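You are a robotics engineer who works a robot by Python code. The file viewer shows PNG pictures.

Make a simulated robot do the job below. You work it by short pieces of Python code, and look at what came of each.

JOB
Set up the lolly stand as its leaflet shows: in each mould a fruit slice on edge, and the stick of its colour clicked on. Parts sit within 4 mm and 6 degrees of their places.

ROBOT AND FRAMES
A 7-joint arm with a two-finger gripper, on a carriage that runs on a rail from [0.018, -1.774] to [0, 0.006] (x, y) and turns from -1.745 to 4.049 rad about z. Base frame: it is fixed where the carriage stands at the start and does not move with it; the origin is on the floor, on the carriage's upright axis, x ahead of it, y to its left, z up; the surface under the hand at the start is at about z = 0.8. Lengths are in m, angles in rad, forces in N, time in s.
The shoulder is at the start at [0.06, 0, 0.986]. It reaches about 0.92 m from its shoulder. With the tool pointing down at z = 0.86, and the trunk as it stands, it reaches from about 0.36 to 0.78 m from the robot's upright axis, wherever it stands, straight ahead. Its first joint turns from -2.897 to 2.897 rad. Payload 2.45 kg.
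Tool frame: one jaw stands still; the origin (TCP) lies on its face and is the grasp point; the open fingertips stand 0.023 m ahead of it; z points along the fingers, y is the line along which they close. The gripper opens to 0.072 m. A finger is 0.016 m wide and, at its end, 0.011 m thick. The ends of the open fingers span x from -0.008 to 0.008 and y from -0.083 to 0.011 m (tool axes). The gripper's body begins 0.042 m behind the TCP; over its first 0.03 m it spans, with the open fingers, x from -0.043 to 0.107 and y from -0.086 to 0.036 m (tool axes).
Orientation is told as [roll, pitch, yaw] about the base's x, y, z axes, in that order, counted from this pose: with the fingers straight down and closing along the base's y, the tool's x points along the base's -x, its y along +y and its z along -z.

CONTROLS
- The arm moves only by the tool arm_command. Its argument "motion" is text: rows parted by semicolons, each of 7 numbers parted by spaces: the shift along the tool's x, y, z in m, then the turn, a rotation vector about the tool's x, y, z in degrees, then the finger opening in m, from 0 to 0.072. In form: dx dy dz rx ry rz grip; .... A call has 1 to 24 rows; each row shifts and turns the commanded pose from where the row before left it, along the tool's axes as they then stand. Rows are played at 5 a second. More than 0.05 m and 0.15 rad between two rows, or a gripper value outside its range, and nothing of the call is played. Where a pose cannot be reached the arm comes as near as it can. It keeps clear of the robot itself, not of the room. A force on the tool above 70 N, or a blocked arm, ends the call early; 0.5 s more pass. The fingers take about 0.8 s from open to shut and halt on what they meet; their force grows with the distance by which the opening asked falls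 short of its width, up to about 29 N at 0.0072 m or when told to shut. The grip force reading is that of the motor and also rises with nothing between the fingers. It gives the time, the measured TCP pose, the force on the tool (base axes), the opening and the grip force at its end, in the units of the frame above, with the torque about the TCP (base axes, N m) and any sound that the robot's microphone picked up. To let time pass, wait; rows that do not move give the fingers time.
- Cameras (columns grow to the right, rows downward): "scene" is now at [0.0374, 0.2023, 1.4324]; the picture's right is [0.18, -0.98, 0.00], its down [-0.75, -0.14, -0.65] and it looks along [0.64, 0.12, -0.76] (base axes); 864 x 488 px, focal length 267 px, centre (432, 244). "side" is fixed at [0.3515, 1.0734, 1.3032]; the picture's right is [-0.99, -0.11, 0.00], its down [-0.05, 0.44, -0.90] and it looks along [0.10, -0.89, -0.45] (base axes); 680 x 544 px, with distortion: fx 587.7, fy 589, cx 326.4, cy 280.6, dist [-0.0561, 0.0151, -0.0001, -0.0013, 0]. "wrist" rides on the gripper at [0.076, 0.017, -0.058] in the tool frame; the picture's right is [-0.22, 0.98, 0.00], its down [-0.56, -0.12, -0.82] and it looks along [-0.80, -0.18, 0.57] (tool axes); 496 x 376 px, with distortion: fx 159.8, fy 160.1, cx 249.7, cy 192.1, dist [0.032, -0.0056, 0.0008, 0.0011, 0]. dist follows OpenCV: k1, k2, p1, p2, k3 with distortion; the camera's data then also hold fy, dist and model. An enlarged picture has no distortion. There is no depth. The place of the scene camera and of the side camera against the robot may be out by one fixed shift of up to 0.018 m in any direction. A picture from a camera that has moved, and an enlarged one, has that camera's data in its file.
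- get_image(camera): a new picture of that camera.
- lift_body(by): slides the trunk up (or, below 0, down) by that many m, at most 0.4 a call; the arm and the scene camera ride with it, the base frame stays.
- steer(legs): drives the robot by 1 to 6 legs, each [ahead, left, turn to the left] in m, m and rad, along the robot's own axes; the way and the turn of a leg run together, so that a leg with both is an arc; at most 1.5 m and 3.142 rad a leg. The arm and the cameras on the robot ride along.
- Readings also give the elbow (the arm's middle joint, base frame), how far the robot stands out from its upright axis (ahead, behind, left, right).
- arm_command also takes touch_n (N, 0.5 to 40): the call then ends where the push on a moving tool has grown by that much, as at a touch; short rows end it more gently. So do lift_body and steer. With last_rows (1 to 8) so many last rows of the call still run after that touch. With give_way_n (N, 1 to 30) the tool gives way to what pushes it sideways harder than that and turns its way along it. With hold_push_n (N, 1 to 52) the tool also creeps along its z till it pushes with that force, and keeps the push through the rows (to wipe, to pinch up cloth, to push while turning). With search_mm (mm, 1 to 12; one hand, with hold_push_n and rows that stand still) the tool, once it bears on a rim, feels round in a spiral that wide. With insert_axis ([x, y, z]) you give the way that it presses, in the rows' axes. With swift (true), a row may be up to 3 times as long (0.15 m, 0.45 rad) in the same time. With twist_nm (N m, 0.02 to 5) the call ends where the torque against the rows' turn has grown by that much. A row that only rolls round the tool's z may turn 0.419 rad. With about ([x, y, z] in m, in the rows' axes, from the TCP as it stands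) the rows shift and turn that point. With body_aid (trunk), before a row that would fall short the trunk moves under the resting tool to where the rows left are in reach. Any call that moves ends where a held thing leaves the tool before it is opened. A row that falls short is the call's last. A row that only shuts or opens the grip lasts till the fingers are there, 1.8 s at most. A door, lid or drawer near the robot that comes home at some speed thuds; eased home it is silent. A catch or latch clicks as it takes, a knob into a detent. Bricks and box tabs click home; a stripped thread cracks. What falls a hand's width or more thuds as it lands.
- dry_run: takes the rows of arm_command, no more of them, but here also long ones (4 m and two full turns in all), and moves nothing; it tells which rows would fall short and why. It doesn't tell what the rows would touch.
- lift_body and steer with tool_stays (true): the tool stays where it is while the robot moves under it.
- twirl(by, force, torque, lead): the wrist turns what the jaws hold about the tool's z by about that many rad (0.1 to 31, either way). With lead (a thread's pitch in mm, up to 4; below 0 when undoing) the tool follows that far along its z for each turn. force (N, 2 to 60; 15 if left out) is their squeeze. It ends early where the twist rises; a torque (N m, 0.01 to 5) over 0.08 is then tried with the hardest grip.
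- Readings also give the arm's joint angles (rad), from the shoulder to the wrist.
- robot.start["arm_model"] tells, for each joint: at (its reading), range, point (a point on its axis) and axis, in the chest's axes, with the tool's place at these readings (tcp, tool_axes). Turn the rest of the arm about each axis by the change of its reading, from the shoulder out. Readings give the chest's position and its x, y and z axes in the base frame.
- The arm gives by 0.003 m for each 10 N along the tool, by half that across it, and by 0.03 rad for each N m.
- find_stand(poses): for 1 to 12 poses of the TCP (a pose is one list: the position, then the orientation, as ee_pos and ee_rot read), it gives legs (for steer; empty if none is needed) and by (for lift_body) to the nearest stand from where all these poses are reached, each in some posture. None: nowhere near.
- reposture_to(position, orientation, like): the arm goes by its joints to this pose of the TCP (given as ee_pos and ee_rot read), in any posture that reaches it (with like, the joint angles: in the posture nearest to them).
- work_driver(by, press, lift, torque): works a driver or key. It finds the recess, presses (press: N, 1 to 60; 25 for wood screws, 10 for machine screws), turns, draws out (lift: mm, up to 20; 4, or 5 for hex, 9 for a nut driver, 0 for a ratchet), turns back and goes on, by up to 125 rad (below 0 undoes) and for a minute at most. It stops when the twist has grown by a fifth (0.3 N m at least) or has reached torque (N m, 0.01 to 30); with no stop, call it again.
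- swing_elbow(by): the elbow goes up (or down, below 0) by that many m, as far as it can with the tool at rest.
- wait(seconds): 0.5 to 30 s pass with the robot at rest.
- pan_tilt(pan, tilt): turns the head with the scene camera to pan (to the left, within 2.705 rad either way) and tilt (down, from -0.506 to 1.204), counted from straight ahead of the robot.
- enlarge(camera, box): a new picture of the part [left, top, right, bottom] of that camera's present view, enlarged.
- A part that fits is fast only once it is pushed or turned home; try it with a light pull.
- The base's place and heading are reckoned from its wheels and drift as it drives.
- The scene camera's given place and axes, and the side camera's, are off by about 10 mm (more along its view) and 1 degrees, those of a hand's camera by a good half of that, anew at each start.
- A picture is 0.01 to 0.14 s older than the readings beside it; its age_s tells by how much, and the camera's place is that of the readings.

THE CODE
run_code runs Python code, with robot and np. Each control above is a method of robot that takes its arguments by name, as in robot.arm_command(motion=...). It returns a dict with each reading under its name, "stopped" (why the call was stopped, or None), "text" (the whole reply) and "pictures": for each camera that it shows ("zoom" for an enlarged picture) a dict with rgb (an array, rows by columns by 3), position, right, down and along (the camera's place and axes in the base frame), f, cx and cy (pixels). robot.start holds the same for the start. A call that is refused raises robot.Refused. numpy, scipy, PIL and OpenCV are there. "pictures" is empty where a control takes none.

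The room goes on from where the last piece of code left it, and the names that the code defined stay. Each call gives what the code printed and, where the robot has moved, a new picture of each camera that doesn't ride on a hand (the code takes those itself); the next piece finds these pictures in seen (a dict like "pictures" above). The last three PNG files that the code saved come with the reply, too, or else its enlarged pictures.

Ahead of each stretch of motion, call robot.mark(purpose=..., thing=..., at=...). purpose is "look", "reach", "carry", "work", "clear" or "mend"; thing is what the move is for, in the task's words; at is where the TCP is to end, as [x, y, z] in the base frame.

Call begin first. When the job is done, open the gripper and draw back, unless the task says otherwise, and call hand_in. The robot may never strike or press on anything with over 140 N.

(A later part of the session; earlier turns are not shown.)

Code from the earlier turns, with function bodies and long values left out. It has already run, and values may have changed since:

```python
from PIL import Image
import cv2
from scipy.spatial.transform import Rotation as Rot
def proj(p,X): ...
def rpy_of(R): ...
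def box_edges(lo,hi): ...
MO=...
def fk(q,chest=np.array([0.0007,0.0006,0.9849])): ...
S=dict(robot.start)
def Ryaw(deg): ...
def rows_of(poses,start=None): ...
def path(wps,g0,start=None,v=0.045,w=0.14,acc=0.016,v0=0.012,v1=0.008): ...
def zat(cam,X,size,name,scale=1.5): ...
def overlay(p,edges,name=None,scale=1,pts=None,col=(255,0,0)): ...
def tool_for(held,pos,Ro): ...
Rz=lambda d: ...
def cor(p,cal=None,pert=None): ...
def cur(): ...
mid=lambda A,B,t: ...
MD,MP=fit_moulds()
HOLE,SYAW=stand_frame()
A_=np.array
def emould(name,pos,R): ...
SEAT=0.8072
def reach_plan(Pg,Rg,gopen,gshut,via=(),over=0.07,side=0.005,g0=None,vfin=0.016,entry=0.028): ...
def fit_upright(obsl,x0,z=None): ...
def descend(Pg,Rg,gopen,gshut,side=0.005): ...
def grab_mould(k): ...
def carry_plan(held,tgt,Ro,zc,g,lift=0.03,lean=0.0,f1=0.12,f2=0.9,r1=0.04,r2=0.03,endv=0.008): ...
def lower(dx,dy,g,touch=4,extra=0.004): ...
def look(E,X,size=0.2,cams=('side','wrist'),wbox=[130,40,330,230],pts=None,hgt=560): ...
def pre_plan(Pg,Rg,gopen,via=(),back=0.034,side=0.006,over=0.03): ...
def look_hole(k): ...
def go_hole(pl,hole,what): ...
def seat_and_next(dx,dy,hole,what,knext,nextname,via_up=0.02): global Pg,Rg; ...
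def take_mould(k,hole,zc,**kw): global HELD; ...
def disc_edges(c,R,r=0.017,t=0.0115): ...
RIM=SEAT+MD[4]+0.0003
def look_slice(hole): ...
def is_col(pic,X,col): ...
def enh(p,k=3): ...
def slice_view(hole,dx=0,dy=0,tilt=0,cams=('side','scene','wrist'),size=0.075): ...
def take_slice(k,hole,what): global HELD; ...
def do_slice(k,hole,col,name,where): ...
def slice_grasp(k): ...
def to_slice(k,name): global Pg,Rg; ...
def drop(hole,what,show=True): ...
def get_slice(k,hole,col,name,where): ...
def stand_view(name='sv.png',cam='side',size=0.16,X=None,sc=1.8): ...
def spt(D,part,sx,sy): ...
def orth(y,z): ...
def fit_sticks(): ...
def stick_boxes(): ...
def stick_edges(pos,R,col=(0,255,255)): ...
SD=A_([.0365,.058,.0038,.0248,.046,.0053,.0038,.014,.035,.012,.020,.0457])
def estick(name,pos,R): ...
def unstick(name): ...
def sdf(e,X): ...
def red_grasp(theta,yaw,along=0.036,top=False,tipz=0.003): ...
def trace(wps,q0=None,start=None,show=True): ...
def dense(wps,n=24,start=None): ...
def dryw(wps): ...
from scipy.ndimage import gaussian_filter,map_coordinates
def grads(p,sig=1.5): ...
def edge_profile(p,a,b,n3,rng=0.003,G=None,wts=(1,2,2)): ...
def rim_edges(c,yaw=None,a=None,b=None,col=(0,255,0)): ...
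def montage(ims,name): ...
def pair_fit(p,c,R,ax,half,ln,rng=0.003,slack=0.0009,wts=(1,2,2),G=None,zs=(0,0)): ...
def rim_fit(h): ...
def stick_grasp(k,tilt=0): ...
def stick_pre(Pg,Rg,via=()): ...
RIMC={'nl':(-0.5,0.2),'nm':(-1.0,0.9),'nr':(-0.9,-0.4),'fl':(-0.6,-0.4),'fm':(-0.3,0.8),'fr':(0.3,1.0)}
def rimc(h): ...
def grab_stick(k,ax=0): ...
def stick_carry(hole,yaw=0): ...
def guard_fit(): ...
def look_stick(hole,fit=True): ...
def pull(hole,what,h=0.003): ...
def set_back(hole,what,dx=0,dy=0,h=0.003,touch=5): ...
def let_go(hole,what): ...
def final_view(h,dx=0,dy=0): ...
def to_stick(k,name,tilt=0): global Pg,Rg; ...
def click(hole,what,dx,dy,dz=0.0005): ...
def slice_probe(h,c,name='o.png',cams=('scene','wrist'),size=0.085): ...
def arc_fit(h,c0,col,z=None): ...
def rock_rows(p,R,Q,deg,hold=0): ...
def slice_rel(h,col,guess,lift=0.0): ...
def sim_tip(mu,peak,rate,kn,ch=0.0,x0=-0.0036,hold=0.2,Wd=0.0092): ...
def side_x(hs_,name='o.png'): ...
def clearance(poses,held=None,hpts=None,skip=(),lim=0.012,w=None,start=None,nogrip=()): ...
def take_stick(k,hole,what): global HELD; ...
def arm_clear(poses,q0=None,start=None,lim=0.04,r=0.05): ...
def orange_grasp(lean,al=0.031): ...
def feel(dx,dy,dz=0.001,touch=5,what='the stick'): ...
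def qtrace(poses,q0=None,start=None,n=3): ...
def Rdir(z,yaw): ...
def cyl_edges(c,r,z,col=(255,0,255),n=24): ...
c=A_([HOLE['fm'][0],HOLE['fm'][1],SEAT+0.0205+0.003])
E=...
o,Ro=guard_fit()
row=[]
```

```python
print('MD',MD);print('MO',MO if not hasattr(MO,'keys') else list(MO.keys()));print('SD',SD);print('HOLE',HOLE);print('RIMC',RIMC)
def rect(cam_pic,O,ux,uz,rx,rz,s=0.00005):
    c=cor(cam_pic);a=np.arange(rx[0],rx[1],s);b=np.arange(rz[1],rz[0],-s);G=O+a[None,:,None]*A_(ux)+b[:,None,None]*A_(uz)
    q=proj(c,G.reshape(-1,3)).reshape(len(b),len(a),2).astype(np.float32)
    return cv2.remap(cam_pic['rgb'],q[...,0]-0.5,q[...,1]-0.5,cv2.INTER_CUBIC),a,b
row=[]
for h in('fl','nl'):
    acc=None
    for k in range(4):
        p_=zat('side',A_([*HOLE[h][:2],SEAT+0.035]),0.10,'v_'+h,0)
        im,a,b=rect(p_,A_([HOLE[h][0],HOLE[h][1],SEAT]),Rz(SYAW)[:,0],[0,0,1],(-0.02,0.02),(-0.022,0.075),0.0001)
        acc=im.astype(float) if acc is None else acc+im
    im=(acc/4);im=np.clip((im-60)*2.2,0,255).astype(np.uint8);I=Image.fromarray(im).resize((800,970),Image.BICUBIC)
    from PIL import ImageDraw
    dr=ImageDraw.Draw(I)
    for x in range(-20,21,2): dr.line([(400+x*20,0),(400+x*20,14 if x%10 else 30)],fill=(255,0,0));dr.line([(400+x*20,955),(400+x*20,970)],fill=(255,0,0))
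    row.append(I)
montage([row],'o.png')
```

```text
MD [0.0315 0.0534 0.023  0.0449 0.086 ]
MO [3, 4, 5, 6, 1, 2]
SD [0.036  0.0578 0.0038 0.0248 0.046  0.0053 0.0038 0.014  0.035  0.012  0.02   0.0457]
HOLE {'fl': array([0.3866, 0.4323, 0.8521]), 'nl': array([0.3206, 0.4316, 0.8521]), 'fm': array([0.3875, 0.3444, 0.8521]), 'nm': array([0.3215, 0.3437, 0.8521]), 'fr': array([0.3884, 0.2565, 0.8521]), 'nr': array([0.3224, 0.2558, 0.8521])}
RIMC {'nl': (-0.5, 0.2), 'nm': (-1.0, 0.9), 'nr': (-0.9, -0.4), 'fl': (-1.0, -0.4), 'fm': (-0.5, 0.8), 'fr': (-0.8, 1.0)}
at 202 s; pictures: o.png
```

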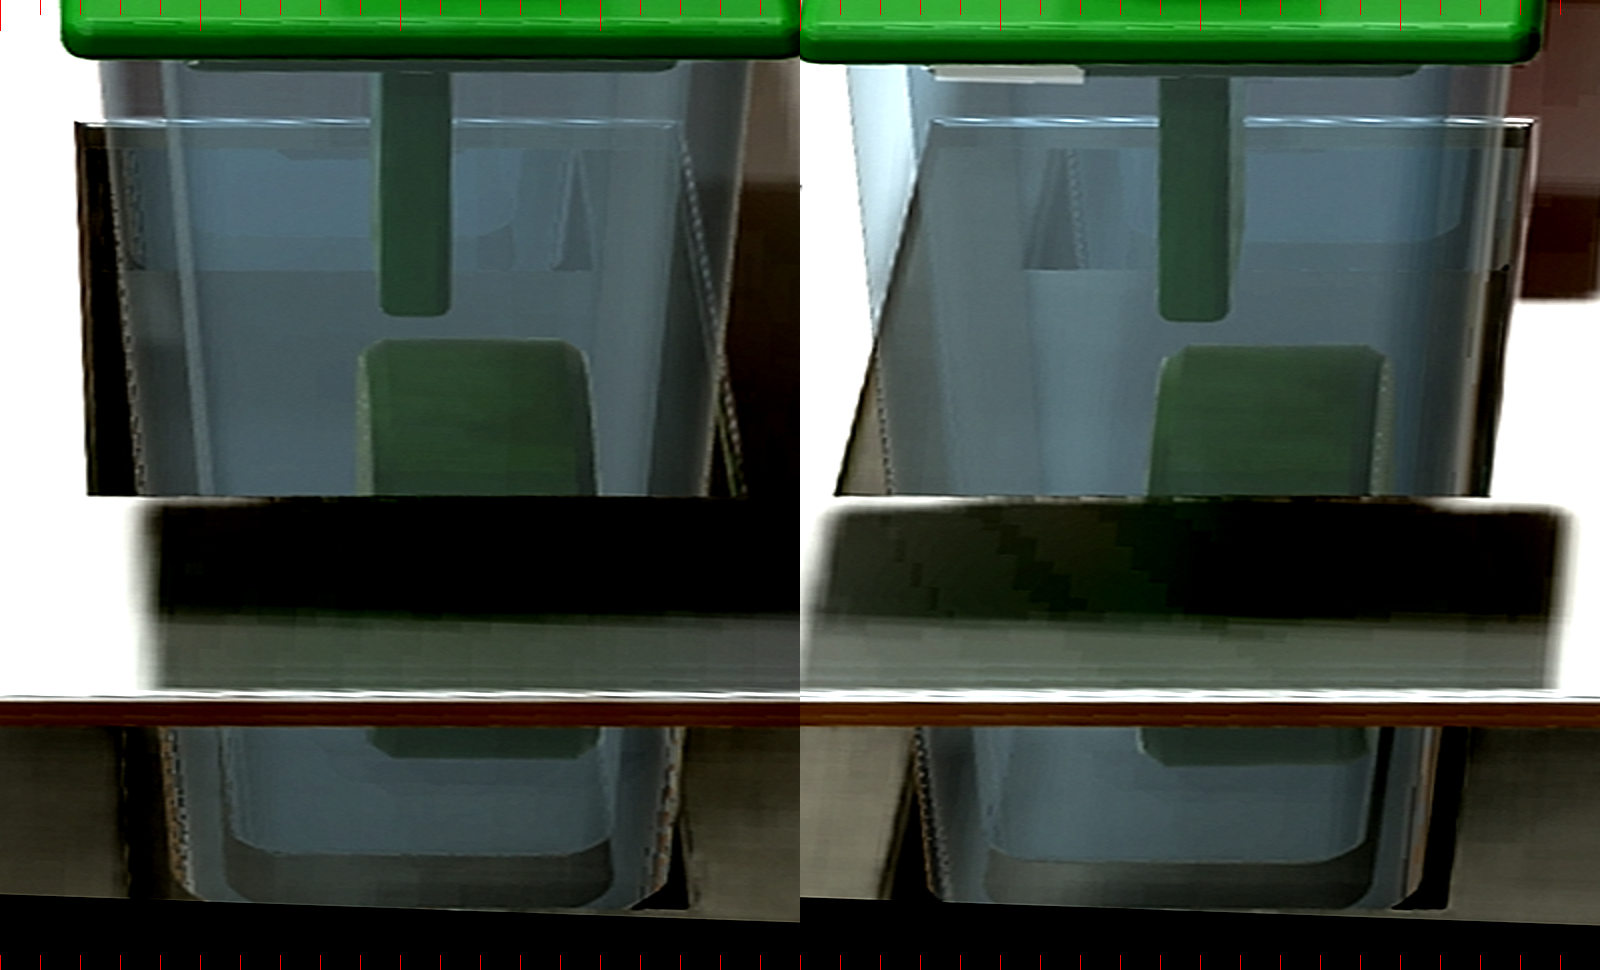

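```python
ZT=SEAT+0.0375
rows=[];RS={}
for hs in(('fl','fm','fr'),('nl','nm','nr')):
    row=[]
    for h in hs:
        acc=0
        for k in range(6):
            p_=zat('scene',A_([*HOLE[h][:2],ZT+0.01]),0.13,'v_'+h,0)
            im,a,b=rect(p_,A_([HOLE[h][0],HOLE[h][1],ZT]),-Rz(SYAW)[:,1],Rz(SYAW)[:,0],(-0.03,0.03),(-0.018,0.022),0.0001)
            acc=acc+im.astype(float)
        im=acc/6;RS[h]=im;m=np.median(im[200:330,200:400].reshape(-1,3),0)
        I=Image.fromarray(np.clip((im-m)*5+128,0,255).astype(np.uint8));dr=ImageDraw.Draw(I)
        for x in range(-16,21,2): dr.line([(0,220-x*10),(10 if x%10 else 25,220-x*10)],fill=(255,255,0))
        dr.line([(300,0),(300,20)],fill=(255,255,0));dr.text((30,5),h,fill=(255,255,0))
        row.append(I)
    rows.append(row)
montage(rows,'o.png')
```

```text
at 202 s; pictures: o.png
```

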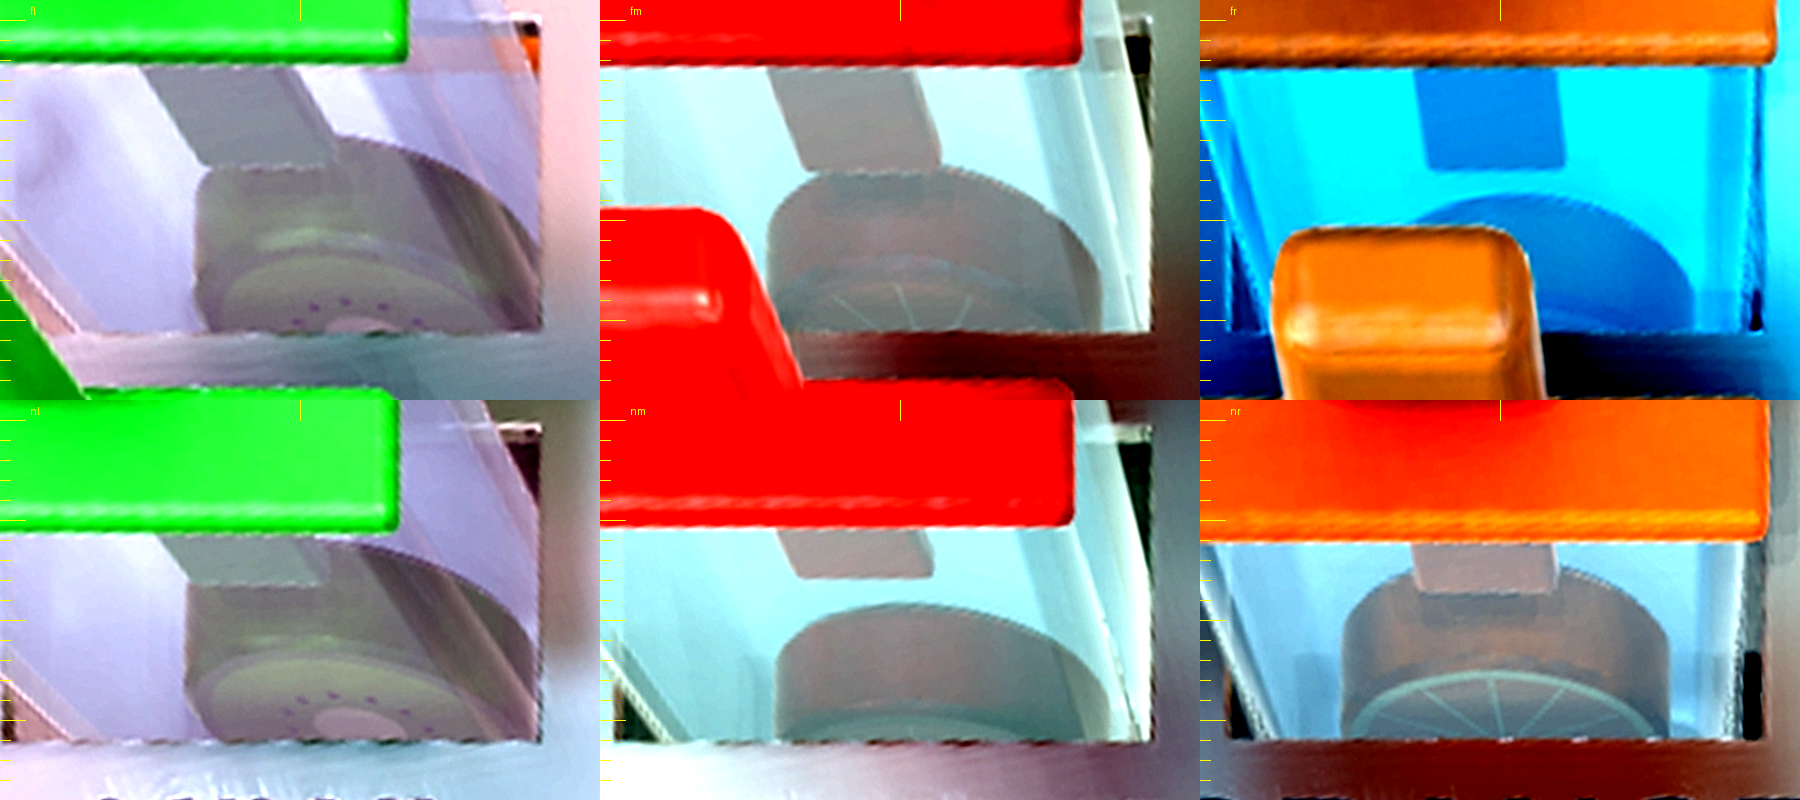

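```python
import math,time
def sim(theta_of,T,mu,x0=-3.85,ch=0.0,hp=17.,dt=0.001,tc=0.005,xof=None,log=False):
    r=17.;t=5.45;I=r*r/4+(2*t)**2/12;W=9.35;sl=0.043;g=9810.
    pts=[(sx*(t-ch),sz*r) for sx in(-1,1) for sz in(-1,1)]+([(sx*t,sz*(r-ch)) for sx in(-1,1) for sz in(-1,1)] if ch else [])
    n_=1/math.hypot(1,sl);walls=[(0.,1.,0.),(n_,sl*n_,W*n_),(-n_,sl*n_,W*n_)]
    x,z,a=x0,r,0.;vx=vz=w=0.;out=[];N=int(T/dt)
    ts=np.arange(N+2)*dt;th=np.radians(theta_of(ts));om=np.gradient(th,dt);al=np.gradient(om,dt);ax_=np.gradient(np.gradient(xof(ts),dt),dt) if xof else 0*ts
    for k in range(N):   # mould frame; angles clockwise (top toward +x) positive
        s,c=math.sin(th[k]),math.cos(th[k]);O=om[k];A=al[k];rx,rz=x,z-hp
        vx+=dt*(g*s-ax_[k]*c-A*rz+O*O*rx-2*O*vz);vz+=dt*(-g*c-ax_[k]*s+A*rx+O*O*rz+2*O*vx);w-=dt*A
        sa,ca=math.sin(a),math.cos(a);C=[]
        for px,pz in pts:
            qx=px*ca+pz*sa;qz=-px*sa+pz*ca
            for nx,nz,d0 in walls:
                d=nx*(x+qx)+nz*(z+qz)+d0
                if d<0.3: C.append([nx,nz,nx*qz-nz*qx,nz*qz+nx*qx,(-d/dt if d>0 else -d*0.05/dt),0.,0.])
        for it in range(14):
            for q in C:
                nx,nz,jn,jt,b,ln,lt=q
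                dl=max(0.,ln+(b-(nx*vx+nz*vz+jn*w))/(1+jn*jn/I))-ln;vx+=nx*dl;vz+=nz*dl;w+=jn*dl/I;ln+=dl
                dl=min(mu*ln,max(-mu*ln,lt-(nz*vx-nx*vz+jt*w)/(1+jt*jt/I)))-lt;vx+=nz*dl;vz-=nx*dl;w+=jt*dl/I
                q[5]=ln;q[6]=lt+dl
        x+=vx*dt;z+=vz*dt;a+=w*dt;out.append((x-r*math.sin(a),math.degrees(a),x))
    return A_(out)
from scipy.ndimage import gaussian_filter1d
def prof(ks,sig=0.07): return lambda ts:gaussian_filter1d(np.interp(ts,*zip(*ks)),sig/(ts[1]-ts[0]),mode='nearest')
t0=time.time()
for tm,dur in((30,0.7),(45,1.05),(40,0.4),(50,0.4)):
  for hp in(17,120):
    s=''
    for mu in(0.3,0.5,0.7,1.0):
        o_=sim(prof([(0,0),(0.2,0),(0.2+dur,tm),(1.5,tm),(2.6,-3),(3.0,-3),(3.2,0),(3.6,0)]),3.6,mu,hp=hp)
        s+='  mu%.1f foot %.1f lean %.0f -> %.1f,%.0f'%(mu,o_[1450,0],o_[1450,1],o_[-1,2],o_[-1,1])
    print(tm,dur,hp,s)
print(time.time()-t0)
```

```text
30 0.7 17   mu0.3 foot 3.9 lean 2 -> 3.9,0  mu0.5 foot -3.6 lean 15 -> -3.9,0  mu0.7 foot -3.6 lean 16 -> -3.9,0  mu1.0 foot -3.5 lean 15 -> -3.8,0
30 0.7 120   mu0.3 foot 3.9 lean 2 -> 3.9,0  mu0.5 foot -3.6 lean 16 -> -3.9,0  mu0.7 foot -3.6 lean 16 -> -3.8,0  mu1.0 foot -3.6 lean 16 -> -3.9,0
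45 1.05 17   mu0.3 foot 3.9 lean 2 -> 3.9,0  mu0.5 foot -3.6 lean 15 -> -3.9,0  mu0.7 foot -3.6 lean 16 -> -3.9,0  mu1.0 foot -3.5 lean 15 -> -3.8,0
45 1.05 120   mu0.3 foot 3.9 lean 2 -> 3.9,0  mu0.5 foot -3.2 lean 15 -> -3.5,0  mu0.7 foot -3.6 lean 15 -> -3.8,0  mu1.0 foot -3.6 lean 15 -> -3.8,0
40 0.4 17   mu0.3 foot 3.9 lean 2 -> 3.9,0  mu0.5 foot -3.6 lean 16 -> -3.9,0  mu0.7 foot -3.6 lean 16 -> -3.9,0  mu1.0 foot -3.6 lean 16 -> -3.9,0
40 0.4 120   mu0.3 foot 3.9 lean 2 -> 3.9,0  mu0.5 foot -3.2 lean 15 -> -3.5,0  mu0.7 foot -3.6 lean 15 -> -3.8,0  mu1.0 foot -3.6 lean 15 -> -3.8,0
50 0.4 17   mu0.3 foot 3.9 lean 2 -> 3.9,0  mu0.5 foot -2.7 lean 14 -> -3.1,0  mu0.7 foot -3.5 lean 15 -> -3.8,0  mu1.0 foot -3.5 lean 15 -> -3.7,0
50 0.4 120   mu0.3 foot 3.9 lean 2 -> 3.9,0  mu0.5 foot -2.8 lean 14 -> -3.1,0  mu0.7 foot -3.5 lean 15 -> -3.8,0  mu1.0 foot -3.5 lean 15 -> -3.7,0
24.144568920135498
at 202 s; pictures: none, as the robot has not moved
```

```python
def sim2(h,beta,gap,mu,v0=0.,vs=None,x0=-3.85,T=0.45,dt=0.0005,ml=0.05,ms=0.01,mus=0.5,pd=3.5):
    g=9810.;zc=65.;Il=ml*38**2;r=17.;t=5.45;Is=ms*(r*r/4+(2*t)**2/12);W=9.35;sl=0.043;WO=11.95;so=0.044;fz=3.0;HW=15.75;PW=13.45
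    b=math.radians(beta);xf=HW-WO-(45-h)*(so+b)-gap
    rot_=lambda a,px,pz:(px*math.cos(a)+pz*math.sin(a),-px*math.sin(a)+pz*math.cos(a))
    q=rot_(b,0,zc);L=[xf+q[0],h+q[1],b];q=rot_(b,x0,fz+r);Sx=[xf+q[0],h+q[1],b];V=[v0,0,0,v0 if vs is None else vs,0,0];iM=[1/ml,1/ml,1/Il,1/ms,1/ms,1/Is]
    ni=1/math.hypot(1,sl);no=1/math.hypot(1,so);mx=0
    for k in range(int(T/dt)):
        V[1]-=g*dt;V[4]-=g*dt;C=[]
        def add(P,n,d,sL,sS,m):
            if d>0.6: return
            J=lambda u:[sL*u[0],sL*u[1],sL*(u[0]*(P[1]-L[1])-u[1]*(P[0]-L[0])),sS*u[0],sS*u[1],sS*(u[0]*(P[1]-Sx[1])-u[1]*(P[0]-Sx[0]))]
            a=J(n);c=J((n[1],-n[0]));C.append([a,c,1/sum(x*x*w for x,w in zip(a,iM)),1/sum(x*x*w for x,w in zip(c,iM)),(-d/dt if d>0 else -d*0.03/dt),m,0.,0.])
        loc=lambda P:(lambda u:(u[0],u[1]+zc))(rot_(-L[2],P[0]-L[0],P[1]-L[1]))
        for s in(-1,1):
            q=rot_(L[2],s*WO,-zc);P=(L[0]+q[0],L[1]+q[1])
            if abs(P[0])>PW and (P[1]-pd)>-(abs(P[0])-PW): add(P,(0,1),P[1]-pd,1,0,mus)
            else:
                add(P,(0,1),P[1],1,0,mus)
                if P[1]<pd: add(P,(-s,0),PW-s*P[0],1,0,mus)
            for P in((s*HW,45.),(s*PW,pd)):
                u=loc(P)
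                if u[1]>0.3: n=rot_(L[2],-s*no,so*no);add(P,n,(s*u[0]-WO-so*u[1])*no,1,0,mus)
            for sz in(-1,1):
                q=rot_(Sx[2],s*t,sz*r);P=(Sx[0]+q[0],Sx[1]+q[1]);u=loc(P)
                add(P,rot_(L[2],0,1),u[1]-fz,-1,1,mu);add(P,rot_(L[2],-s*ni,sl*ni),(W+sl*(u[1]-fz)-s*u[0])*ni,-1,1,mu)
        for it in range(12):
            for c in C:
                a,tt,ka,kt,bb,m,ln,lt=c
                dl=max(0.,ln+(bb-sum(x*v for x,v in zip(a,V)))*ka)-ln;ln+=dl
                if dl: V=[v+x*w*dl for v,x,w in zip(V,a,iM)]
                dl=min(m*ln,max(-m*ln,lt-sum(x*v for x,v in zip(tt,V))*kt))-lt
                if dl: V=[v+x*w*dl for v,x,w in zip(V,tt,iM)]
                c[6]=ln;c[7]=lt+dl
        for i in range(3): L[i]+=V[i]*dt;Sx[i]+=V[3+i]*dt
        mx=max(mx,abs(Sx[2]-L[2]))
    q=rot_(L[2],0,-zc)
    return 'rel %+.1f foot %+.1f z%.1f lean %+.1f (%.0f)'%(loc(Sx)[0],L[0]+q[0],L[1]+q[1],math.degrees(L[2]),math.degrees(mx)),xf
t0=time.time()
for h,beta in((10,2),(15,2),(15,3),(20,3)):
    for gap in(0.1,0.8):
        r_=[sim2(h,beta,gap,0.7,v0,T=0.3) for v0 in(0,40)]
        print(h,beta,gap,'xf %.1f'%r_[0][1],' | '.join(x[0] for x in r_))
print(time.time()-t0)
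```

```text
10 2 0.1 xf 0.9 rel -3.9 foot +0.4 z0.2 lean -1.1 (2) | rel -3.5 foot -0.2 z0.2 lean -1.1 (5)
10 2 0.8 xf 0.2 rel -3.9 foot +0.3 z0.0 lean -0.1 (0) | rel -3.7 foot +0.1 z0.1 lean -0.4 (4)
15 2 0.1 xf 1.3 rel -3.7 foot +0.5 z0.2 lean -0.9 (3) | rel -3.6 foot -0.8 z0.1 lean -0.7 (6)
15 2 0.8 xf 0.6 rel -3.9 foot +0.5 z0.2 lean -0.9 (3) | rel -3.1 foot -0.2 z0.1 lean -0.5 (5)
15 3 0.1 xf 0.8 rel -3.6 foot -0.0 z0.1 lean -0.6 (3) | rel -2.5 foot -2.1 z2.4 lean +5.3 (6)
15 3 0.8 xf 0.1 rel -3.9 foot +0.3 z0.1 lean -0.5 (2) | rel -3.0 foot -1.6 z2.5 lean +4.7 (5)
20 3 0.1 xf 1.3 rel -3.3 foot -0.1 z0.1 lean -0.5 (4) | rel -1.6 foot -3.0 z2.2 lean +6.3 (7)
20 3 0.8 xf 0.6 rel -3.8 foot +0.2 z0.0 lean +0.2 (3) | rel -2.2 foot -2.4 z2.3 lean +5.6 (6)
5.138363838195801
at 202 s; pictures: none, as the robot has not moved
```

```python
from scipy.ndimage import gaussian_filter
def grab_rect(h,n=10):
    acc=0
    for k in range(n):
        p_=zat('scene',A_([*HOLE[h][:2],ZT+0.005]),0.11,'v_'+h,0)
        im,a,b=rect(p_,A_([HOLE[h][0],HOLE[h][1],ZT]),-Rz(SYAW)[:,1],Rz(SYAW)[:,0],(-0.03,0.03),(-0.018,0.022),0.0001);acc=acc+im.astype(float)
    return acc/n,cor(p_)['position']
def to_rect(h,Pl,cam):
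    C=Rz(-SYAW)@(cam-A_([*HOLE[h][:2],0]));t=(ZT-C[2])/(Pl[:,2]-C[2]);Q=C+(Pl-C)*t[:,None];return np.stack([300-Q[:,1]*1e4,220-Q[:,0]*1e4],1)
RS={h:grab_rect(h) for h in HOLE}
ang=np.radians(np.arange(0,360,5))
DP=A_([[s*(0.00545-e),(0.016+e)*np.cos(a),(0.016+e)*np.sin(a)] for a in ang for s in(-1,1) for e in(0,0.001)])
def outline(h,Pl):
    q=to_rect(h,Pl,RS[h][1]).astype(np.float32);H_=cv2.convexHull(q)[:,0];pts=[];ns=[]
    for a,b in zip(H_,np.roll(H_,-1,0)):
        L=np.linalg.norm(b-a);k=max(1,int(round(L/5)));n=A_([b[1]-a[1],a[0]-b[0]])/L;n*=np.sign(n@((a+b)/2-q.mean(0)))
        for t in(np.arange(k)+.5)/k: pts.append(a+(b-a)*t);ns.append(n)
    return A_(pts),A_(ns)
def fit_out(h,Pl,c0,ok,rng=0.0016):
    F=gaussian_filter(RS[h][0],(2,2,0)).sum(2);pts,ns=outline(h,Pl+c0);k=ok(pts);pts,ns=pts[k],ns[k]
    sc=(to_rect(h,A_([c0,c0+[0.001,0,0]]),RS[h][1])@[0,-1]);sc=(sc[1]-sc[0])*1000;best=[]
    for dx in np.arange(-rng,rng,0.00005):
        for dy in np.arange(-rng,rng,0.00005):
            m=pts+[-dy*sc,-dx*sc];v=lambda X:map_coordinates(F,X[:,::-1].T,order=1,mode='nearest')
            best.append((np.clip(v(m+4*ns)-v(m-4*ns),-10,25).mean(),dx,dy))
    _,dx,dy=max(best);return c0+[dx,dy,0],pts+[-dy*sc,-dx*sc]
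BP=A_([[sx*0.0019,sy*0.007,z] for sx in(-1,1) for sy in(-1,1) for z in(0,0.03)])
gs={'fl':(3.8,-.8),'fm':(1.2,.6),'fr':(-2,-1),'nl':(3.3,.3),'nm':(-3,0),'nr':(2,.9)};gb={'fl':(.4,-.3),'fm':(.2,.7),'fr':(.3,-.4),'nl':(.1,.8),'nm':(1,1.3),'nr':(-.7,.4)}
rows=[];OUT={}
for hs in(('fl','fm','fr'),('nl','nm','nr')):
    row=[]
    for h in hs:
        top_=75 if h[0]=='f' else 147;bot=322 if h[0]=='f' else 332
        bl,_=outline(h,BP+[gb[h][0]/1e3,gb[h][1]/1e3,RIM-0.0403]);bx0,bx1,by=bl[bl[:,1]>top_][:,0].min()-8,bl[bl[:,1]>top_][:,0].max()+8,bl[:,1].max()+10
        okS=lambda P:(P[:,1]>top_)&(P[:,1]<bot)&(P[:,0]<530)&~((P[:,0]>bx0)&(P[:,0]<bx1)&(P[:,1]<by))&~((h=='fr')&(P[:,0]<350)&(P[:,1]>215))&~((h=='fm')&(P[:,0]<205)&(P[:,1]>295))
        cs,ps=fit_out(h,DP,A_([gs[h][0]/1e3,gs[h][1]/1e3,SEAT+0.0205]),okS)
        OUT[h]=cs;im=RS[h][0];m=np.median(im[200:330,200:400].reshape(-1,3),0)
        I=Image.fromarray(np.clip((im-m)*4+128,0,255).astype(np.uint8));dr=ImageDraw.Draw(I)
        for u,v in ps: dr.ellipse([u-1,v-1,u+1,v+1],fill=(255,255,0))
        G=gaussian_filter(im,(1.5,1.5,0));cx=int((bx0+bx1)/2)+(10 if h[1]!='r' else 0);pr=np.linalg.norm(np.gradient(G[:,cx-30:cx+30].mean(1),axis=0),axis=1);y0=int(by-10);w_=pr[y0-12:y0+12];k=w_.argmax();kk=np.arange(max(0,k-3),min(24,k+4));ye=y0-12+(kk*w_[kk]).sum()/w_[kk].sum()
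        bxm=gb[h][0]-(ye-(by-10))/10.15
        dr.line([(cx-30,ye),(cx+30,ye)],fill=(255,0,255))
        print(h,'slice',(cs[:2]*1000).round(2),'blade x %.2f'%bxm,'rel x %.2f'%(cs[0]*1000-bxm));row.append(I)
    rows.append(row)
montage(rows,'o.png')
```

```text
fl slice [ 4.15 -0.65] blade x 1.53 rel x 2.62
fm slice [1.1  0.25] blade x 1.14 rel x -0.04
fr slice [-1.85 -1.5 ] blade x 1.38 rel x -3.23
nl slice [3.35 0.15] blade x 0.94 rel x 2.41
nm slice [-3.15 -0.75] blade x 1.74 rel x -4.89
nr slice [1.55 0.75] blade x 0.23 rel x 1.32
at 202 s; pictures: o.png
```

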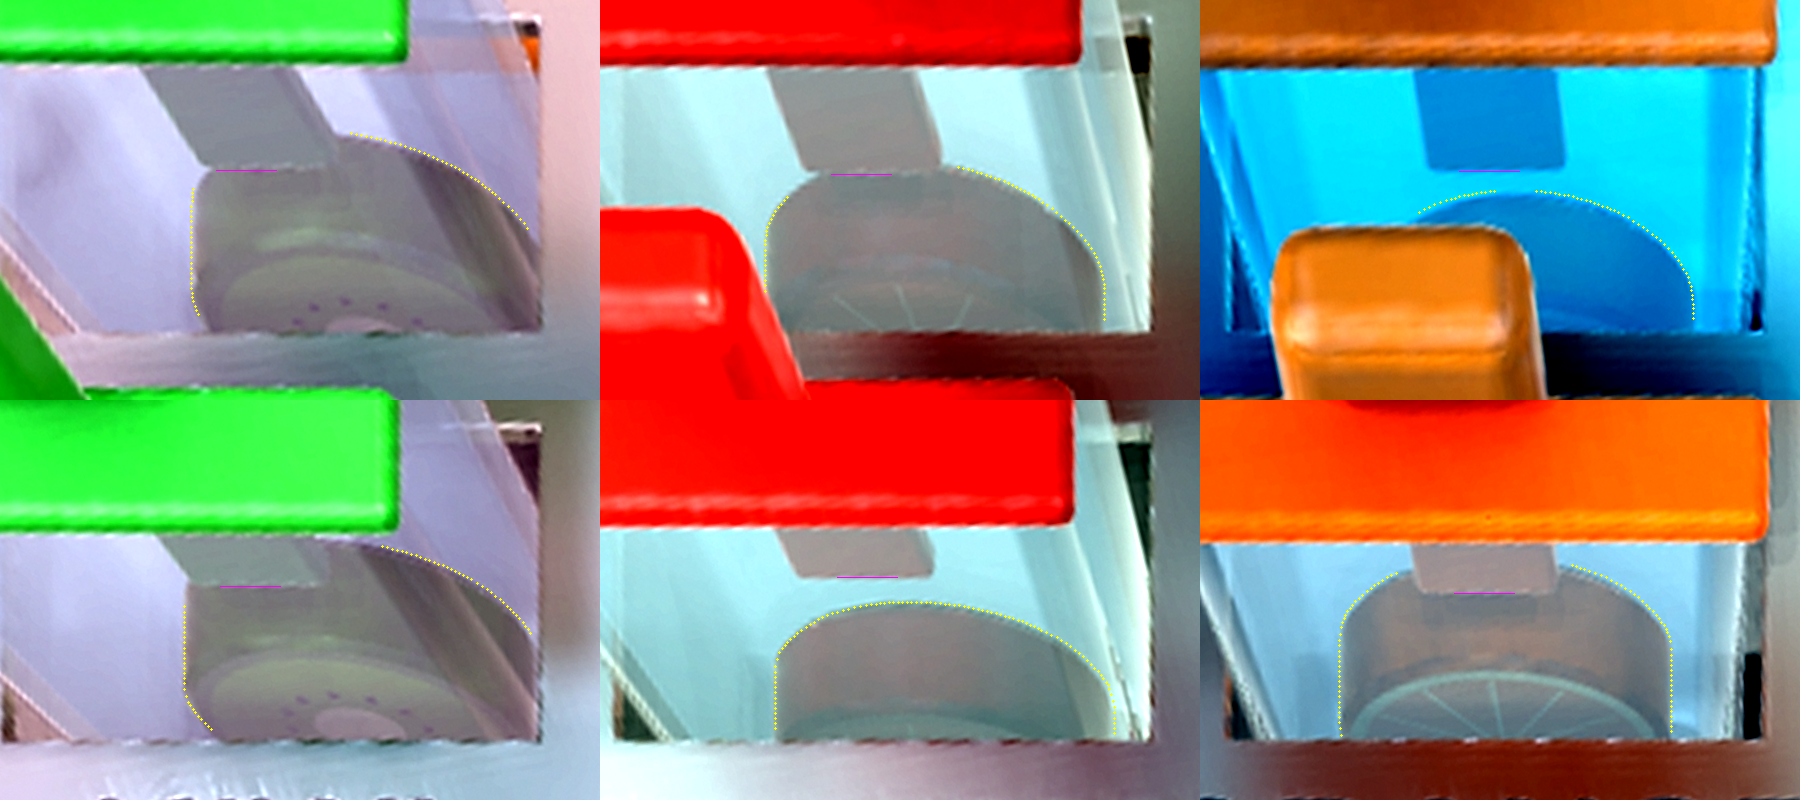

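```python
def sim3(keys,mu,tor=0.,roll=0.,ch=1.,x0=-3.95,y0=-1.6,dt=0.003,N=0,marks=()):
    # keys: (t, a: tilt toward +y end wall, b: lateral tilt toward +x) in degrees; mould frame, mm
    r=17.;t=5.45;g=9810.;W=9.42;Ly=20.3;sl=0.043;Ii=1/A_([r*r/2,r*r/4+t*t/3,r*r/4+t*t/3]);n_=1/math.hypot(1,sl)
    PL=[(A_([0,0,1.]),0.)]+[(A_([-s*n_,0,sl*n_]),W*n_) for s in(-1,1)]+[(A_([0,-s*n_,sl*n_]),Ly*n_) for s in(-1,1)]
    TB=[(lambda u:np.stack([n,u,np.cross(n,u)]))((lambda u:u/np.linalg.norm(u))(np.cross(n,[0.3,0.5,0.1]))) for n,_ in PL]
    rings=[(s*(t-ch),r) for s in(-1,1)]+([(s*t,r-ch) for s in(-1,1)] if ch else [])
    aa=(np.arange(N or 8)+.5)*2*np.pi/(N or 8);FP=A_([[x,q*np.sin(a),-q*np.cos(a)] for x,q in (rings if N else rings[-2:]) for a in aa])
    p=A_([x0,y0,r*(np.cos(np.pi/N) if N else 1)]);R=np.eye(3);v=np.zeros(6);K=A_(keys,float);ts=np.arange(0,K[-1,0],dt)
    A=np.radians(gaussian_filter1d(np.interp(ts,K[:,0],K[:,1]),0.07/dt,mode='nearest'));B=np.radians(gaussian_filter1d(np.interp(ts,K[:,0],K[:,2]),0.07/dt,mode='nearest'));out=[];warm={}
    for k in range(len(ts)):
        v[:3]+=dt*g*A_([np.sin(B[k]),np.cos(B[k])*np.sin(A[k]),-np.cos(B[k])*np.cos(A[k])]);Mi=np.eye(6);Mi[3:,3:]=R@np.diag(Ii)@R.T;ax=R[:,0];J=[];bs=[];ids=[];QF=FP@R.T
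        for ip,((n,d0),T) in enumerate(zip(PL,TB)):
            u=n-(n@ax)*ax;lu=np.linalg.norm(u);Qs=QF if N else np.concatenate([A_([ax*x-u/max(lu,1e-9)*q for x,q in rings])]+([QF] if lu<0.06 else []))
            d=(Qs+p)@n+d0;o=np.argsort(d)[:5]
            for i in o[d[o]<0.35]:
                q=Qs[i];j=np.zeros((6,6));j[:3,:3]=T;j[:3,3:]=T@A_([[0,q[2],-q[1]],[-q[2],0,q[0]],[q[1],-q[0],0]]);j[3:,3:]=T;J.append(j);bs.append(-d[i]/dt if d[i]>0 else -d[i]*0.1/dt);ids.append((ip,i))
        if J:
            MJ=[j@Mi for j in J];D=[(m*j).sum(1) for m,j in zip(MJ,J)];L=[warm.get(i,np.zeros(6))*0.95 for i in ids]
            for m,l in zip(MJ,L): v+=l@m
            for it in range(6):
                for c in range(len(J)):
                    l=L[c];dn=max(0.,l[0]+(bs[c]-J[c][0]@v)/D[c][0])-l[0]
                    if l[0]==0 and dn==0 and not l.any(): continue
                    v+=dn*MJ[c][0];l[0]+=dn;e=J[c]@v;w=l.copy();w[1:3]-=e[1:3]/(D[c][1]+D[c][2])*1.3;s=math.hypot(w[1],w[2])
                    if s>mu*l[0]: w[1:3]*=mu*l[0]/s
                    w[3]=min(tor*l[0],max(-tor*l[0],w[3]-0.5*e[3]/D[c][3]));w[4:]-=0.5*e[4:]/(D[c][4]+D[c][5]);s=math.hypot(w[4],w[5])
                    if s>roll*l[0]: w[4:]*=roll*l[0]/s
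                    v+=(w-l)@MJ[c];L[c]=w
            warm=dict(zip(ids,L))
        p=p+v[:3]*dt;R=R@cv2.Rodrigues(R.T@v[3:]*dt)[0]
        out.append((p[0],p[1],np.degrees(np.arcsin(-R[2,0])),np.degrees(np.arctan2(R[1,0],R[0,0]))))
    out=A_(out);return ' | '.join('x%+.1f y%+.1f lean%+.0f yaw%+.0f'%tuple(out[min(int(m/dt),len(out)-1)]) for m in list(marks)+[99])
t0=time.time()
def loop(a,b,a2=0): return [(0,0,0),(0.1,0,0),(1.1,a,0),(1.7,a,b),(1.8,a,b),(2.9,a2,b),(3.1,a2,b),(3.8,0,0),(4.1,0,0)]
for mu,tor,roll,N in((0.5,0,0.8,0),(0.9,0,0.8,0),(0.7,5,0.8,0),(0.7,0,0,24)):
    print(mu,tor,roll,N,sim3(loop(80,35),mu,tor,roll,N=N,marks=(1.1,1.8,3.05)),round(time.time()-t0))
```

```text
0.5 0 0.8 0 x-4.0 y+4.0 lean+0 yaw-0 | x+0.4 y+3.5 lean+11 yaw+14 | x+0.4 y+3.5 lean+11 yaw+14 | x-2.6 y+1.7 lean+1 yaw-3 3
0.9 0 0.8 0 x-3.9 y+4.0 lean+0 yaw-0 | x+0.4 y+3.5 lean+12 yaw+14 | x+0.4 y+3.5 lean+12 yaw+14 | x-0.9 y+2.9 lean+7 yaw+11 5
0.7 5 0.8 0 x-4.0 y+4.0 lean+0 yaw-0 | x+0.7 y+3.4 lean+1 yaw+15 | x+0.7 y+3.4 lean+1 yaw+15 | x+0.6 y+2.8 lean-0 yaw+15 8
0.7 0 0 24 x-3.9 y+4.1 lean-0 yaw+0 | x+0.3 y+3.5 lean+10 yaw+15 | x+0.4 y+3.5 lean+10 yaw+15 | x-2.4 y+2.0 lean+0 yaw-6 10
at 202 s; pictures: none, as the robot has not moved
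```

```python
CASES=((0.5,0,0.8,0),(0.9,0,0.8,0),(0.7,5,0.8,0),(0.7,0,0,24))
t0=time.time()
for a,b,a2 in((92,35,-25),(92,45,-15)):
    print(a,b,a2)
    for mu,tor,roll,N in CASES:
        print('  ',mu,tor,roll,N,sim3(loop(a,b,a2),mu,tor,roll,N=N,marks=(1.8,3.05)))
print(time.time()-t0)
```

```text
92 35 -25
   0.5 0 0.8 0 x+1.5 y+4.0 lean+4 yaw+14 | x+4.7 y-2.7 lean+3 yaw-0 | x+4.0 y-3.9 lean-0 yaw+1
   0.9 0 0.8 0 x+1.3 y+3.9 lean+5 yaw+14 | x+4.4 y+4.0 lean+4 yaw+1 | x+3.4 y-3.7 lean-0 yaw+4
   0.7 5 0.8 0 x+1.0 y+4.0 lean+3 yaw+16 | x+4.7 y+4.0 lean+2 yaw+0 | x+4.0 y-4.0 lean-0 yaw+0
   0.7 0 0 24 x+0.6 y+3.5 lean+6 yaw+15 | x+2.2 y+2.6 lean+11 yaw+4 | x-0.9 y+3.2 lean+0 yaw-2
92 45 -15
   0.5 0 0.8 0 x+1.3 y+3.8 lean+4 yaw+14 | x+4.8 y+4.0 lean+2 yaw-0 | x+4.0 y+2.3 lean-0 yaw+1
   0.9 0 0.8 0 x+1.1 y+3.8 lean+4 yaw+15 | x+4.7 y+4.0 lean+2 yaw+0 | x+4.0 y+3.1 lean-0 yaw+1
   0.7 5 0.8 0 x+1.0 y+3.8 lean+2 yaw+15 | x+4.7 y+4.0 lean+2 yaw-0 | x+4.0 y+3.1 lean-0 yaw+0
   0.7 0 0 24 x+0.6 y+3.5 lean+5 yaw+15 | x+1.8 y+3.7 lean+10 yaw+8 | x-0.8 y+3.5 lean-0 yaw-6
21.190306663513184
at 202 s; pictures: none, as the robot has not moved
```

```python
t0=time.time()
KS={'small':loop(50,30,-20),'rock':[(0,0,0),(0.1,0,0),(0.8,0,35),(1.5,35,35),(2.8,-35,35),(3.5,0,35),(4.2,0,0),(4.5,0,0)]}
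for nm,ks in KS.items():
    print(nm)
    for mu,tor,roll,N in CASES:
        print('  ',mu,tor,roll,N,sim3(ks,mu,tor,roll,N=N,marks=(1.7,3.05)))
print(time.time()-t0)
```

```text
small
   0.5 0 0.8 0 x-0.3 y+3.5 lean+10 yaw+12 | x+1.3 y+3.6 lean+15 yaw+4 | x+1.5 y-3.8 lean+13 yaw+5
   0.9 0 0.8 0 x-3.0 y+3.8 lean+3 yaw+3 | x+0.5 y+3.5 lean+13 yaw+12 | x+0.5 y+3.4 lean+13 yaw+12
   0.7 5 0.8 0 x-3.9 y+4.0 lean+0 yaw+0 | x+1.1 y+4.0 lean+16 yaw+0 | x+1.1 y+4.0 lean+16 yaw+0
   0.7 0 0 24 x-2.3 y+3.8 lean+4 yaw+6 | x+1.6 y+2.9 lean+14 yaw+0 | x-3.6 y+3.1 lean-3 yaw-1
rock
   0.5 0 0.8 0 x+1.3 y+3.7 lean+14 yaw-5 | x+2.0 y-3.9 lean+12 yaw+3 | x+2.1 y-3.6 lean+12 yaw+1
   0.9 0 0.8 0 x+0.9 y-1.1 lean+16 yaw-6 | x+0.9 y-2.1 lean+16 yaw+6 | x+1.1 y-1.7 lean+16 yaw+1
   0.7 5 0.8 0 x+1.0 y-1.6 lean+16 yaw-0 | x+1.0 y-1.6 lean+16 yaw-0 | x+1.0 y-1.6 lean+16 yaw+0
   0.7 0 0 24 x+1.0 y-1.3 lean+16 yaw-4 | x+1.1 y-1.7 lean+16 yaw+1 | x+1.1 y-1.6 lean+16 yaw-1
17.09230899810791
at 202 s; pictures: none, as the robot has not moved
```

```python
t0=time.time()
def thr(mu):
    o_=sim(prof([(0,0),(0.5,40),(2.5,140)]),2.5,mu,dt=0.002);k=np.argmax(o_[:,0]>-2.0);return 40+(k*0.002-0.5)*50
for mu in(0.5,0.7,1.0):
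    th=thr(mu);print('mu',mu,'slides at',round(th))
    for nm,hp in(('pivot at slice',17),('pivot 0.15 below',-150)):
        s=''
        for d in(np.arange(-4,17,3) if hp>0 else np.arange(-20,5,3)):
            pk=th+d;b=pk-52
            o_=sim(prof([(0,0),(0.3,25),(0.5,max(b,25)),(0.7,max(b,25)),(1.1,pk),(1.5,max(b,25)),(1.6,max(b,25))]),1.6,mu,hp=hp,dt=0.002);s+=' %d:%.1f'%(pk,o_[-1,0])
        print('  ',nm,s)
print(time.time()-t0)
```

```text
mu 0.5 slides at 66
   pivot at slice  62:-3.7 65:-3.7 68:-3.7 71:3.9 74:3.9 77:3.9 80:3.9
   pivot 0.15 below  46:-3.6 49:-3.6 52:-3.6 55:-3.6 58:-3.6 61:3.9 64:3.9 67:3.9 70:3.9
mu 0.7 slides at 89
   pivot at slice  85:-3.6 88:-3.5 91:-3.4 94:-3.7 97:3.9 100:3.9 103:3.9
   pivot 0.15 below  69:-3.6 72:-3.6 75:-3.6 78:-3.7 81:-3.5 84:-3.5 87:-3.4 90:-3.6 93:3.9
mu 1.0 slides at 113
   pivot at slice  109:-3.7 112:-3.6 115:-3.5 118:-3.7 121:3.9 124:3.9 127:4.0
   pivot 0.15 below  93:-3.7 96:-3.5 99:-3.7 102:-3.6 105:-3.7 108:-3.8 111:-3.4 114:-3.6 117:-3.5
7.776823997497559
at 202 s; pictures: none, as the robot has not moved
```

```python
t0=time.time()
for h,beta in((20,5),(20,8),(28,4),(28,7),(14,7)):
    for mu,mus in((0.5,0.35),(1.0,0.7)):
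        r_=[sim2(h,beta,0.3,mu,v0,T=0.35,mus=mus) for v0 in(0,40)]
        print(h,beta,mu,'xf %.1f'%r_[0][1],' | '.join(x[0] for x in r_))
print(time.time()-t0)
```

```text
20 5 0.5 xf 0.2 rel +0.2 foot -3.1 z2.3 lean +5.6 (2) | rel +4.2 foot -3.2 z2.2 lean +6.0 (4)
20 5 1.0 xf 0.2 rel -3.7 foot -3.0 z2.2 lean +6.4 (6) | rel -0.2 foot -3.9 z1.9 lean +7.4 (16)
20 8 0.5 xf -1.1 rel +1.9 foot -3.5 z2.3 lean +5.8 (5) | rel +3.8 foot -3.5 z2.2 lean +6.1 (5)
20 8 1.0 xf -1.1 rel -3.0 foot -3.5 z2.1 lean +7.0 (11) | rel -2.2 foot -3.8 z2.0 lean +7.2 (16)
28 4 0.5 xf 1.6 rel +1.6 foot -3.1 z2.2 lean +6.1 (1) | rel +3.7 foot -3.6 z2.0 lean +7.0 (4)
28 4 1.0 xf 1.6 rel -3.8 foot -2.8 z2.2 lean +6.1 (8) | rel +0.6 foot -3.3 z2.2 lean +6.2 (16)
28 7 0.5 xf 0.7 rel +3.0 foot -3.1 z2.3 lean +5.9 (4) | rel +3.7 foot -3.8 z2.0 lean +7.2 (12)
28 7 1.0 xf 0.7 rel -3.8 foot -3.3 z2.3 lean +5.9 (16) | rel +2.1 foot -3.6 z2.0 lean +7.1 (16)
14 7 0.5 xf -1.7 rel +1.9 foot -3.1 z2.3 lean +5.6 (7) | rel +1.4 foot -3.7 z2.0 lean +7.2 (4)
14 7 1.0 xf -1.7 rel -3.4 foot -3.3 z2.2 lean +6.0 (5) | rel +0.7 foot -3.6 z2.0 lean +7.0 (16)
5.851723909378052
at 202 s; pictures: none, as the robot has not moved
```

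```python
t0=time.time()
for h,beta,gap in((10,7,0.3),(14,5,0.3),(14,7,0.3),(14,8,0.3),(18,7,0.3),(18,9,0.3),(18,9,1.2),(24,10,1.2),(24,12,0.3)):
    r_=[sim2(h,beta,gap,mu,8,T=0.33,mus=mu,x0=-3.88) for mu in(0.35,0.5,0.7,1.0)]
    print(h,beta,gap,'xf %.1f'%r_[0][1],' | '.join(x[0].split(' foot')[0]+' '+x[0].split()[-1] for x in r_))
print(time.time()-t0)
```

```text
10 7 0.3 xf -2.3 rel +4.4 (2) | rel -0.9 (2) | rel -3.1 (4) | rel -3.9 (4)
14 5 0.3 xf -0.6 rel +0.7 (1) | rel -2.1 (3) | rel -3.9 (5) | rel -3.8 (4)
14 7 0.3 xf -1.7 rel +2.7 (3) | rel -0.0 (3) | rel -2.8 (9) | rel -3.9 (6)
14 8 0.3 xf -2.2 rel +0.8 (3) | rel -0.7 (2) | rel -3.8 (7) | rel -3.9 (6)
18 7 0.3 xf -1.0 rel +1.6 (3) | rel +0.3 (3) | rel -3.6 (9) | rel -3.9 (8)
18 9 0.3 xf -1.9 rel +3.1 (5) | rel +0.3 (4) | rel +0.9 (16) | rel +0.8 (16)
18 9 1.2 xf -2.8 rel +0.1 (4) | rel -1.7 (4) | rel -3.1 (9) | rel -3.6 (8)
24 10 1.2 xf -2.0 rel +2.0 (6) | rel -0.5 (7) | rel -0.9 (16) | rel -3.7 (16)
24 12 0.3 xf -1.8 rel +4.5 (7) | rel +4.6 (2) | rel +1.7 (15) | rel +2.7 (16)
9.46274709701538
at 202 s; pictures: none, as the robot has not moved
```

```python
estick('onfm',rimc('fm'),Rz(SYAW))
p,R=cur();pe=p+R[:,1]*0.004-R[:,2]*0.04
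RL=Rz(SYAW);F0=A_([HOLE['nm'][0]+0.0009,HOLE['nm'][1]+0.0011,SEAT])
Rg=Ryaw(90+SYAW);Pg=F0+RL@[-0.006,0,0];Pg[2]=0.9285
pre=Pg+[0,0,0.045]+Rg[:,1]*0.005
plr=path([(A_([0.39,0.335,1.008]),mid(R,Rg,.5),.024,0.03),(pre+[0,0,0.022],Rg,.024,0.015),(pre,Rg,.024)],0.034,start=(pe,R),v1=0.012)
Q,E=qtrace(plr+[(Pg,Rg,0)],start=(pe,R));print(len(plr),'err',round(E,1),'maxjump',np.abs(np.diff(Q,axis=0)).max(0).round(2),'end',Q[-1].round(2))
clearance(plr+[(Pg+Rg[:,1]*0.003,Rg,.022)],start=(pe,R),lim=0.03);arm_clear(plr+[(Pg,Rg,0)],start=(pe,R))
H=(Rg.T@(F0-Pg),Rg.T@RL)
def lolly(h,x,y,z,b): return (A_([HOLE[h][0],HOLE[h][1],SEAT])+RL@A_([x,y,z])/1000,RL@Rot.from_euler('y',b,degrees=True).as_matrix())
P1,R1=tool_for(H,*lolly('nm',-1.7,0.3,14,7));print(P1,np.degrees(rpy_of(R1)))
clearance([(P1,R1,.02)],start=(Pg,Rg),lim=0.03,skip=('onnm.handle','onnm.guard'))
print(robot.dry_run(motion='; '.join(rows_of([(pe,R,.034)]+plr+[(Pg,Rg,.02),(P1,R1,.02)])))['text'])
print(fk(Q[-1])[2].round(3))
```

```text
15 err 0.0 maxjump [0.09 0.08 0.05 0.09 0.08 0.13 0.18] end [-1.36  0.47 -0.55  2.06 -2.56 -0.82  2.35]
  clearance mm: {'fixed-onfm.handle': (24.7, 2), 'moving-onfm.handle': (27.6, 0), 'fixed-onnm.handle': (1.1, 15), 'moving-onnm.handle': (7.6, 15), 'fixed-nm': (12.3, 15), 'fixed-onnm.guard': (8.2, 15), 'moving-nm': (12.3, 15), 'moving-onnm.guard': (8.2, 15), 'body-onnm.handle': (27.5, 15), 'body-onfm.handle': (27.5, 15), 'fixed-onnm.blade': (18.1, 15), 'moving-fm': (25.9, 15), 'moving-onnm.blade': (21.7, 15), 'moving-onfm.guard': (21.6, 15)}
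  arm mm: {} ik err 0.0 jump 0.18 q end [-1.36  0.47 -0.55  2.06 -2.56 -0.82  2.35]
[0.3287 0.3441 0.9423] [ 7.      0.     90.5864]
  clearance mm: {'body-onfm.handle': (29.3, 0), 'fixed-nm': (17.0, 0), 'fixed-onnm.blade': (22.0, 0), 'moving-nm': (16.4, 0), 'moving-fm': (24.3, 0), 'moving-onnm.blade': (27.3, 0), 'moving-onfm.guard': (19.6, 0), 'moving-onfm.handle': (18.3, 0)}
every row is in reach
[[0.061 0.001 0.816]
 [0.061 0.001 0.985]
 [0.072 0.054 1.094]
 [0.124 0.203 1.333]
 [0.196 0.266 1.277]
 [0.316 0.345 1.11 ]
 [0.316 0.345 1.04 ]]
at 202 s; pictures: scene, side
```

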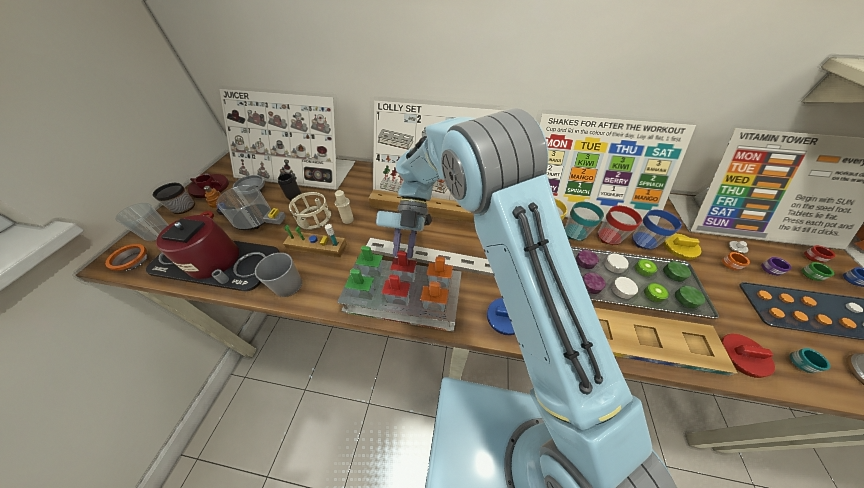

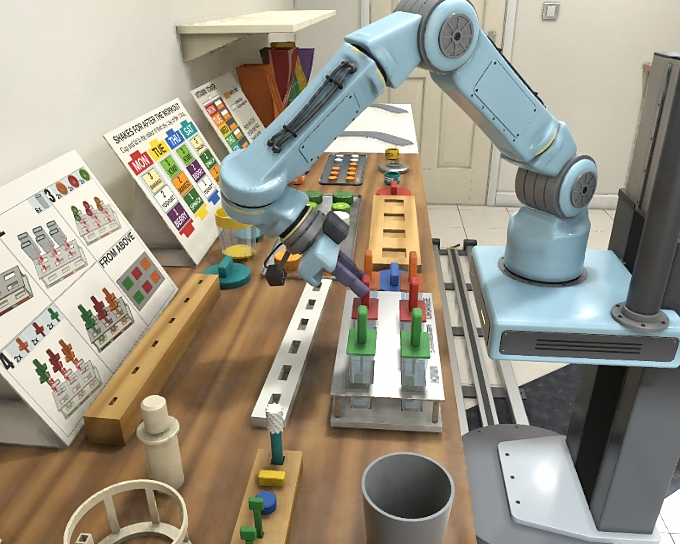

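```python
CAMP=A_([0.0374,0.2023,1.4324])
def sight(q,h):
    pts=fk(q)[2];t=np.linspace(0,1,15)[:,None];X=np.concatenate([pts[i]+(pts[i+1]-pts[i])*t for i in range(1,6)]);T=A_([*HOLE[h][:2],0.845]);u=(T-CAMP)/np.linalg.norm(T-CAMP);D_=X-CAMP
    return round(float(np.linalg.norm(D_-np.outer(D_@u,u),axis=1).min()),3)
q=A_(S['joint angles']);print('now',sight(q,'nm'),sight(q,'fl'),fk(q)[2][3].round(3))
def wide_grasp(h,F,pitch,s=0.0235):
    Rg=Ryaw(180+SYAW)@Rot.from_euler('y',-pitch,degrees=True).as_matrix();c=A_([F[0],F[1],RIM+s])
    return c-Rg[:,2]*0.013+Rg[:,1]*0.0102,Rg
for pitch in(0,-8,-15,-22):
    Pg,Rg=wide_grasp('nm',F0,pitch);pre=Pg-Rg[:,2]*0.04+Rg[:,1]*0.004
    plr=path([(A_([0.385,0.335,1.003]),mid(R,Rg,.55),.032,0.03),(pre+[0,0,0.015],Rg,.032,0.012),(pre,Rg,.032)],0.032,start=(pe,R),v1=0.012)
    Q,E=qtrace(plr+[(Pg,Rg,0)],start=(pe,R));print(pitch,np.degrees(rpy_of(Rg)).round(1),Pg,len(plr),'end',Q[-1].round(2),'elbow',fk(Q[-1])[2][3].round(3),'sight',sight(Q[-1],'nm'))
    H=(Rg.T@(F0-Pg),Rg.T@RL);P1,R1=tool_for(H,*lolly('nm',-1.7,0.3,14,7))
    clearance(plr+[(Pg,Rg,.03),(P1,R1,.03)],start=(pe,R),lim=0.02,skip=('onnm.handle','onnm.blade','nm'))
```

```text
now 0.147 0.162 [0.308 0.191 1.248]
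0 [   0.     0.  -179.4] [0.3226 0.3346 0.93  ] 8 end [-1.13  0.42 -0.27  2.07 -2.76 -0.78  0.93] elbow [0.155 0.174 1.341] sight 0.086
  clearance mm: {'fixed-onnm.guard': (9.7, 8), 'moving-onnm.guard': (9.7, 8)}
-8 [   0.     8.  -179.4] [0.3207 0.3346 0.9298] 9 end [-1.33  0.41 -0.47  2.13 -2.84 -0.64  0.95] elbow [0.123 0.185 1.343] sight 0.055
  clearance mm: {'fixed-onnm.guard': (8.7, 9), 'moving-onnm.guard': (8.7, 9)}
-15 [   0.    15.  -179.4] [0.3192 0.3346 0.9295] 10 end [-1.59  0.45 -0.72  2.18 -2.81 -0.53  0.89] elbow [0.083 0.204 1.337] sight 0.013
  clearance mm: {'fixed-onnm.guard': (8.0, 10), 'moving-onnm.guard': (8.0, 10)}
-22 [   0.    22.  -179.4] [0.3177 0.3346 0.929 ] 11 end [-1.76  0.51 -0.9   2.22 -2.82 -0.42  0.88] elbow [0.048 0.221 1.328] sight 0.023
  clearance mm: {'fixed-onnm.guard': (7.4, 11), 'moving-onnm.guard': (7.4, 11)}
at 202 s; pictures: none, as the robot has not moved
```

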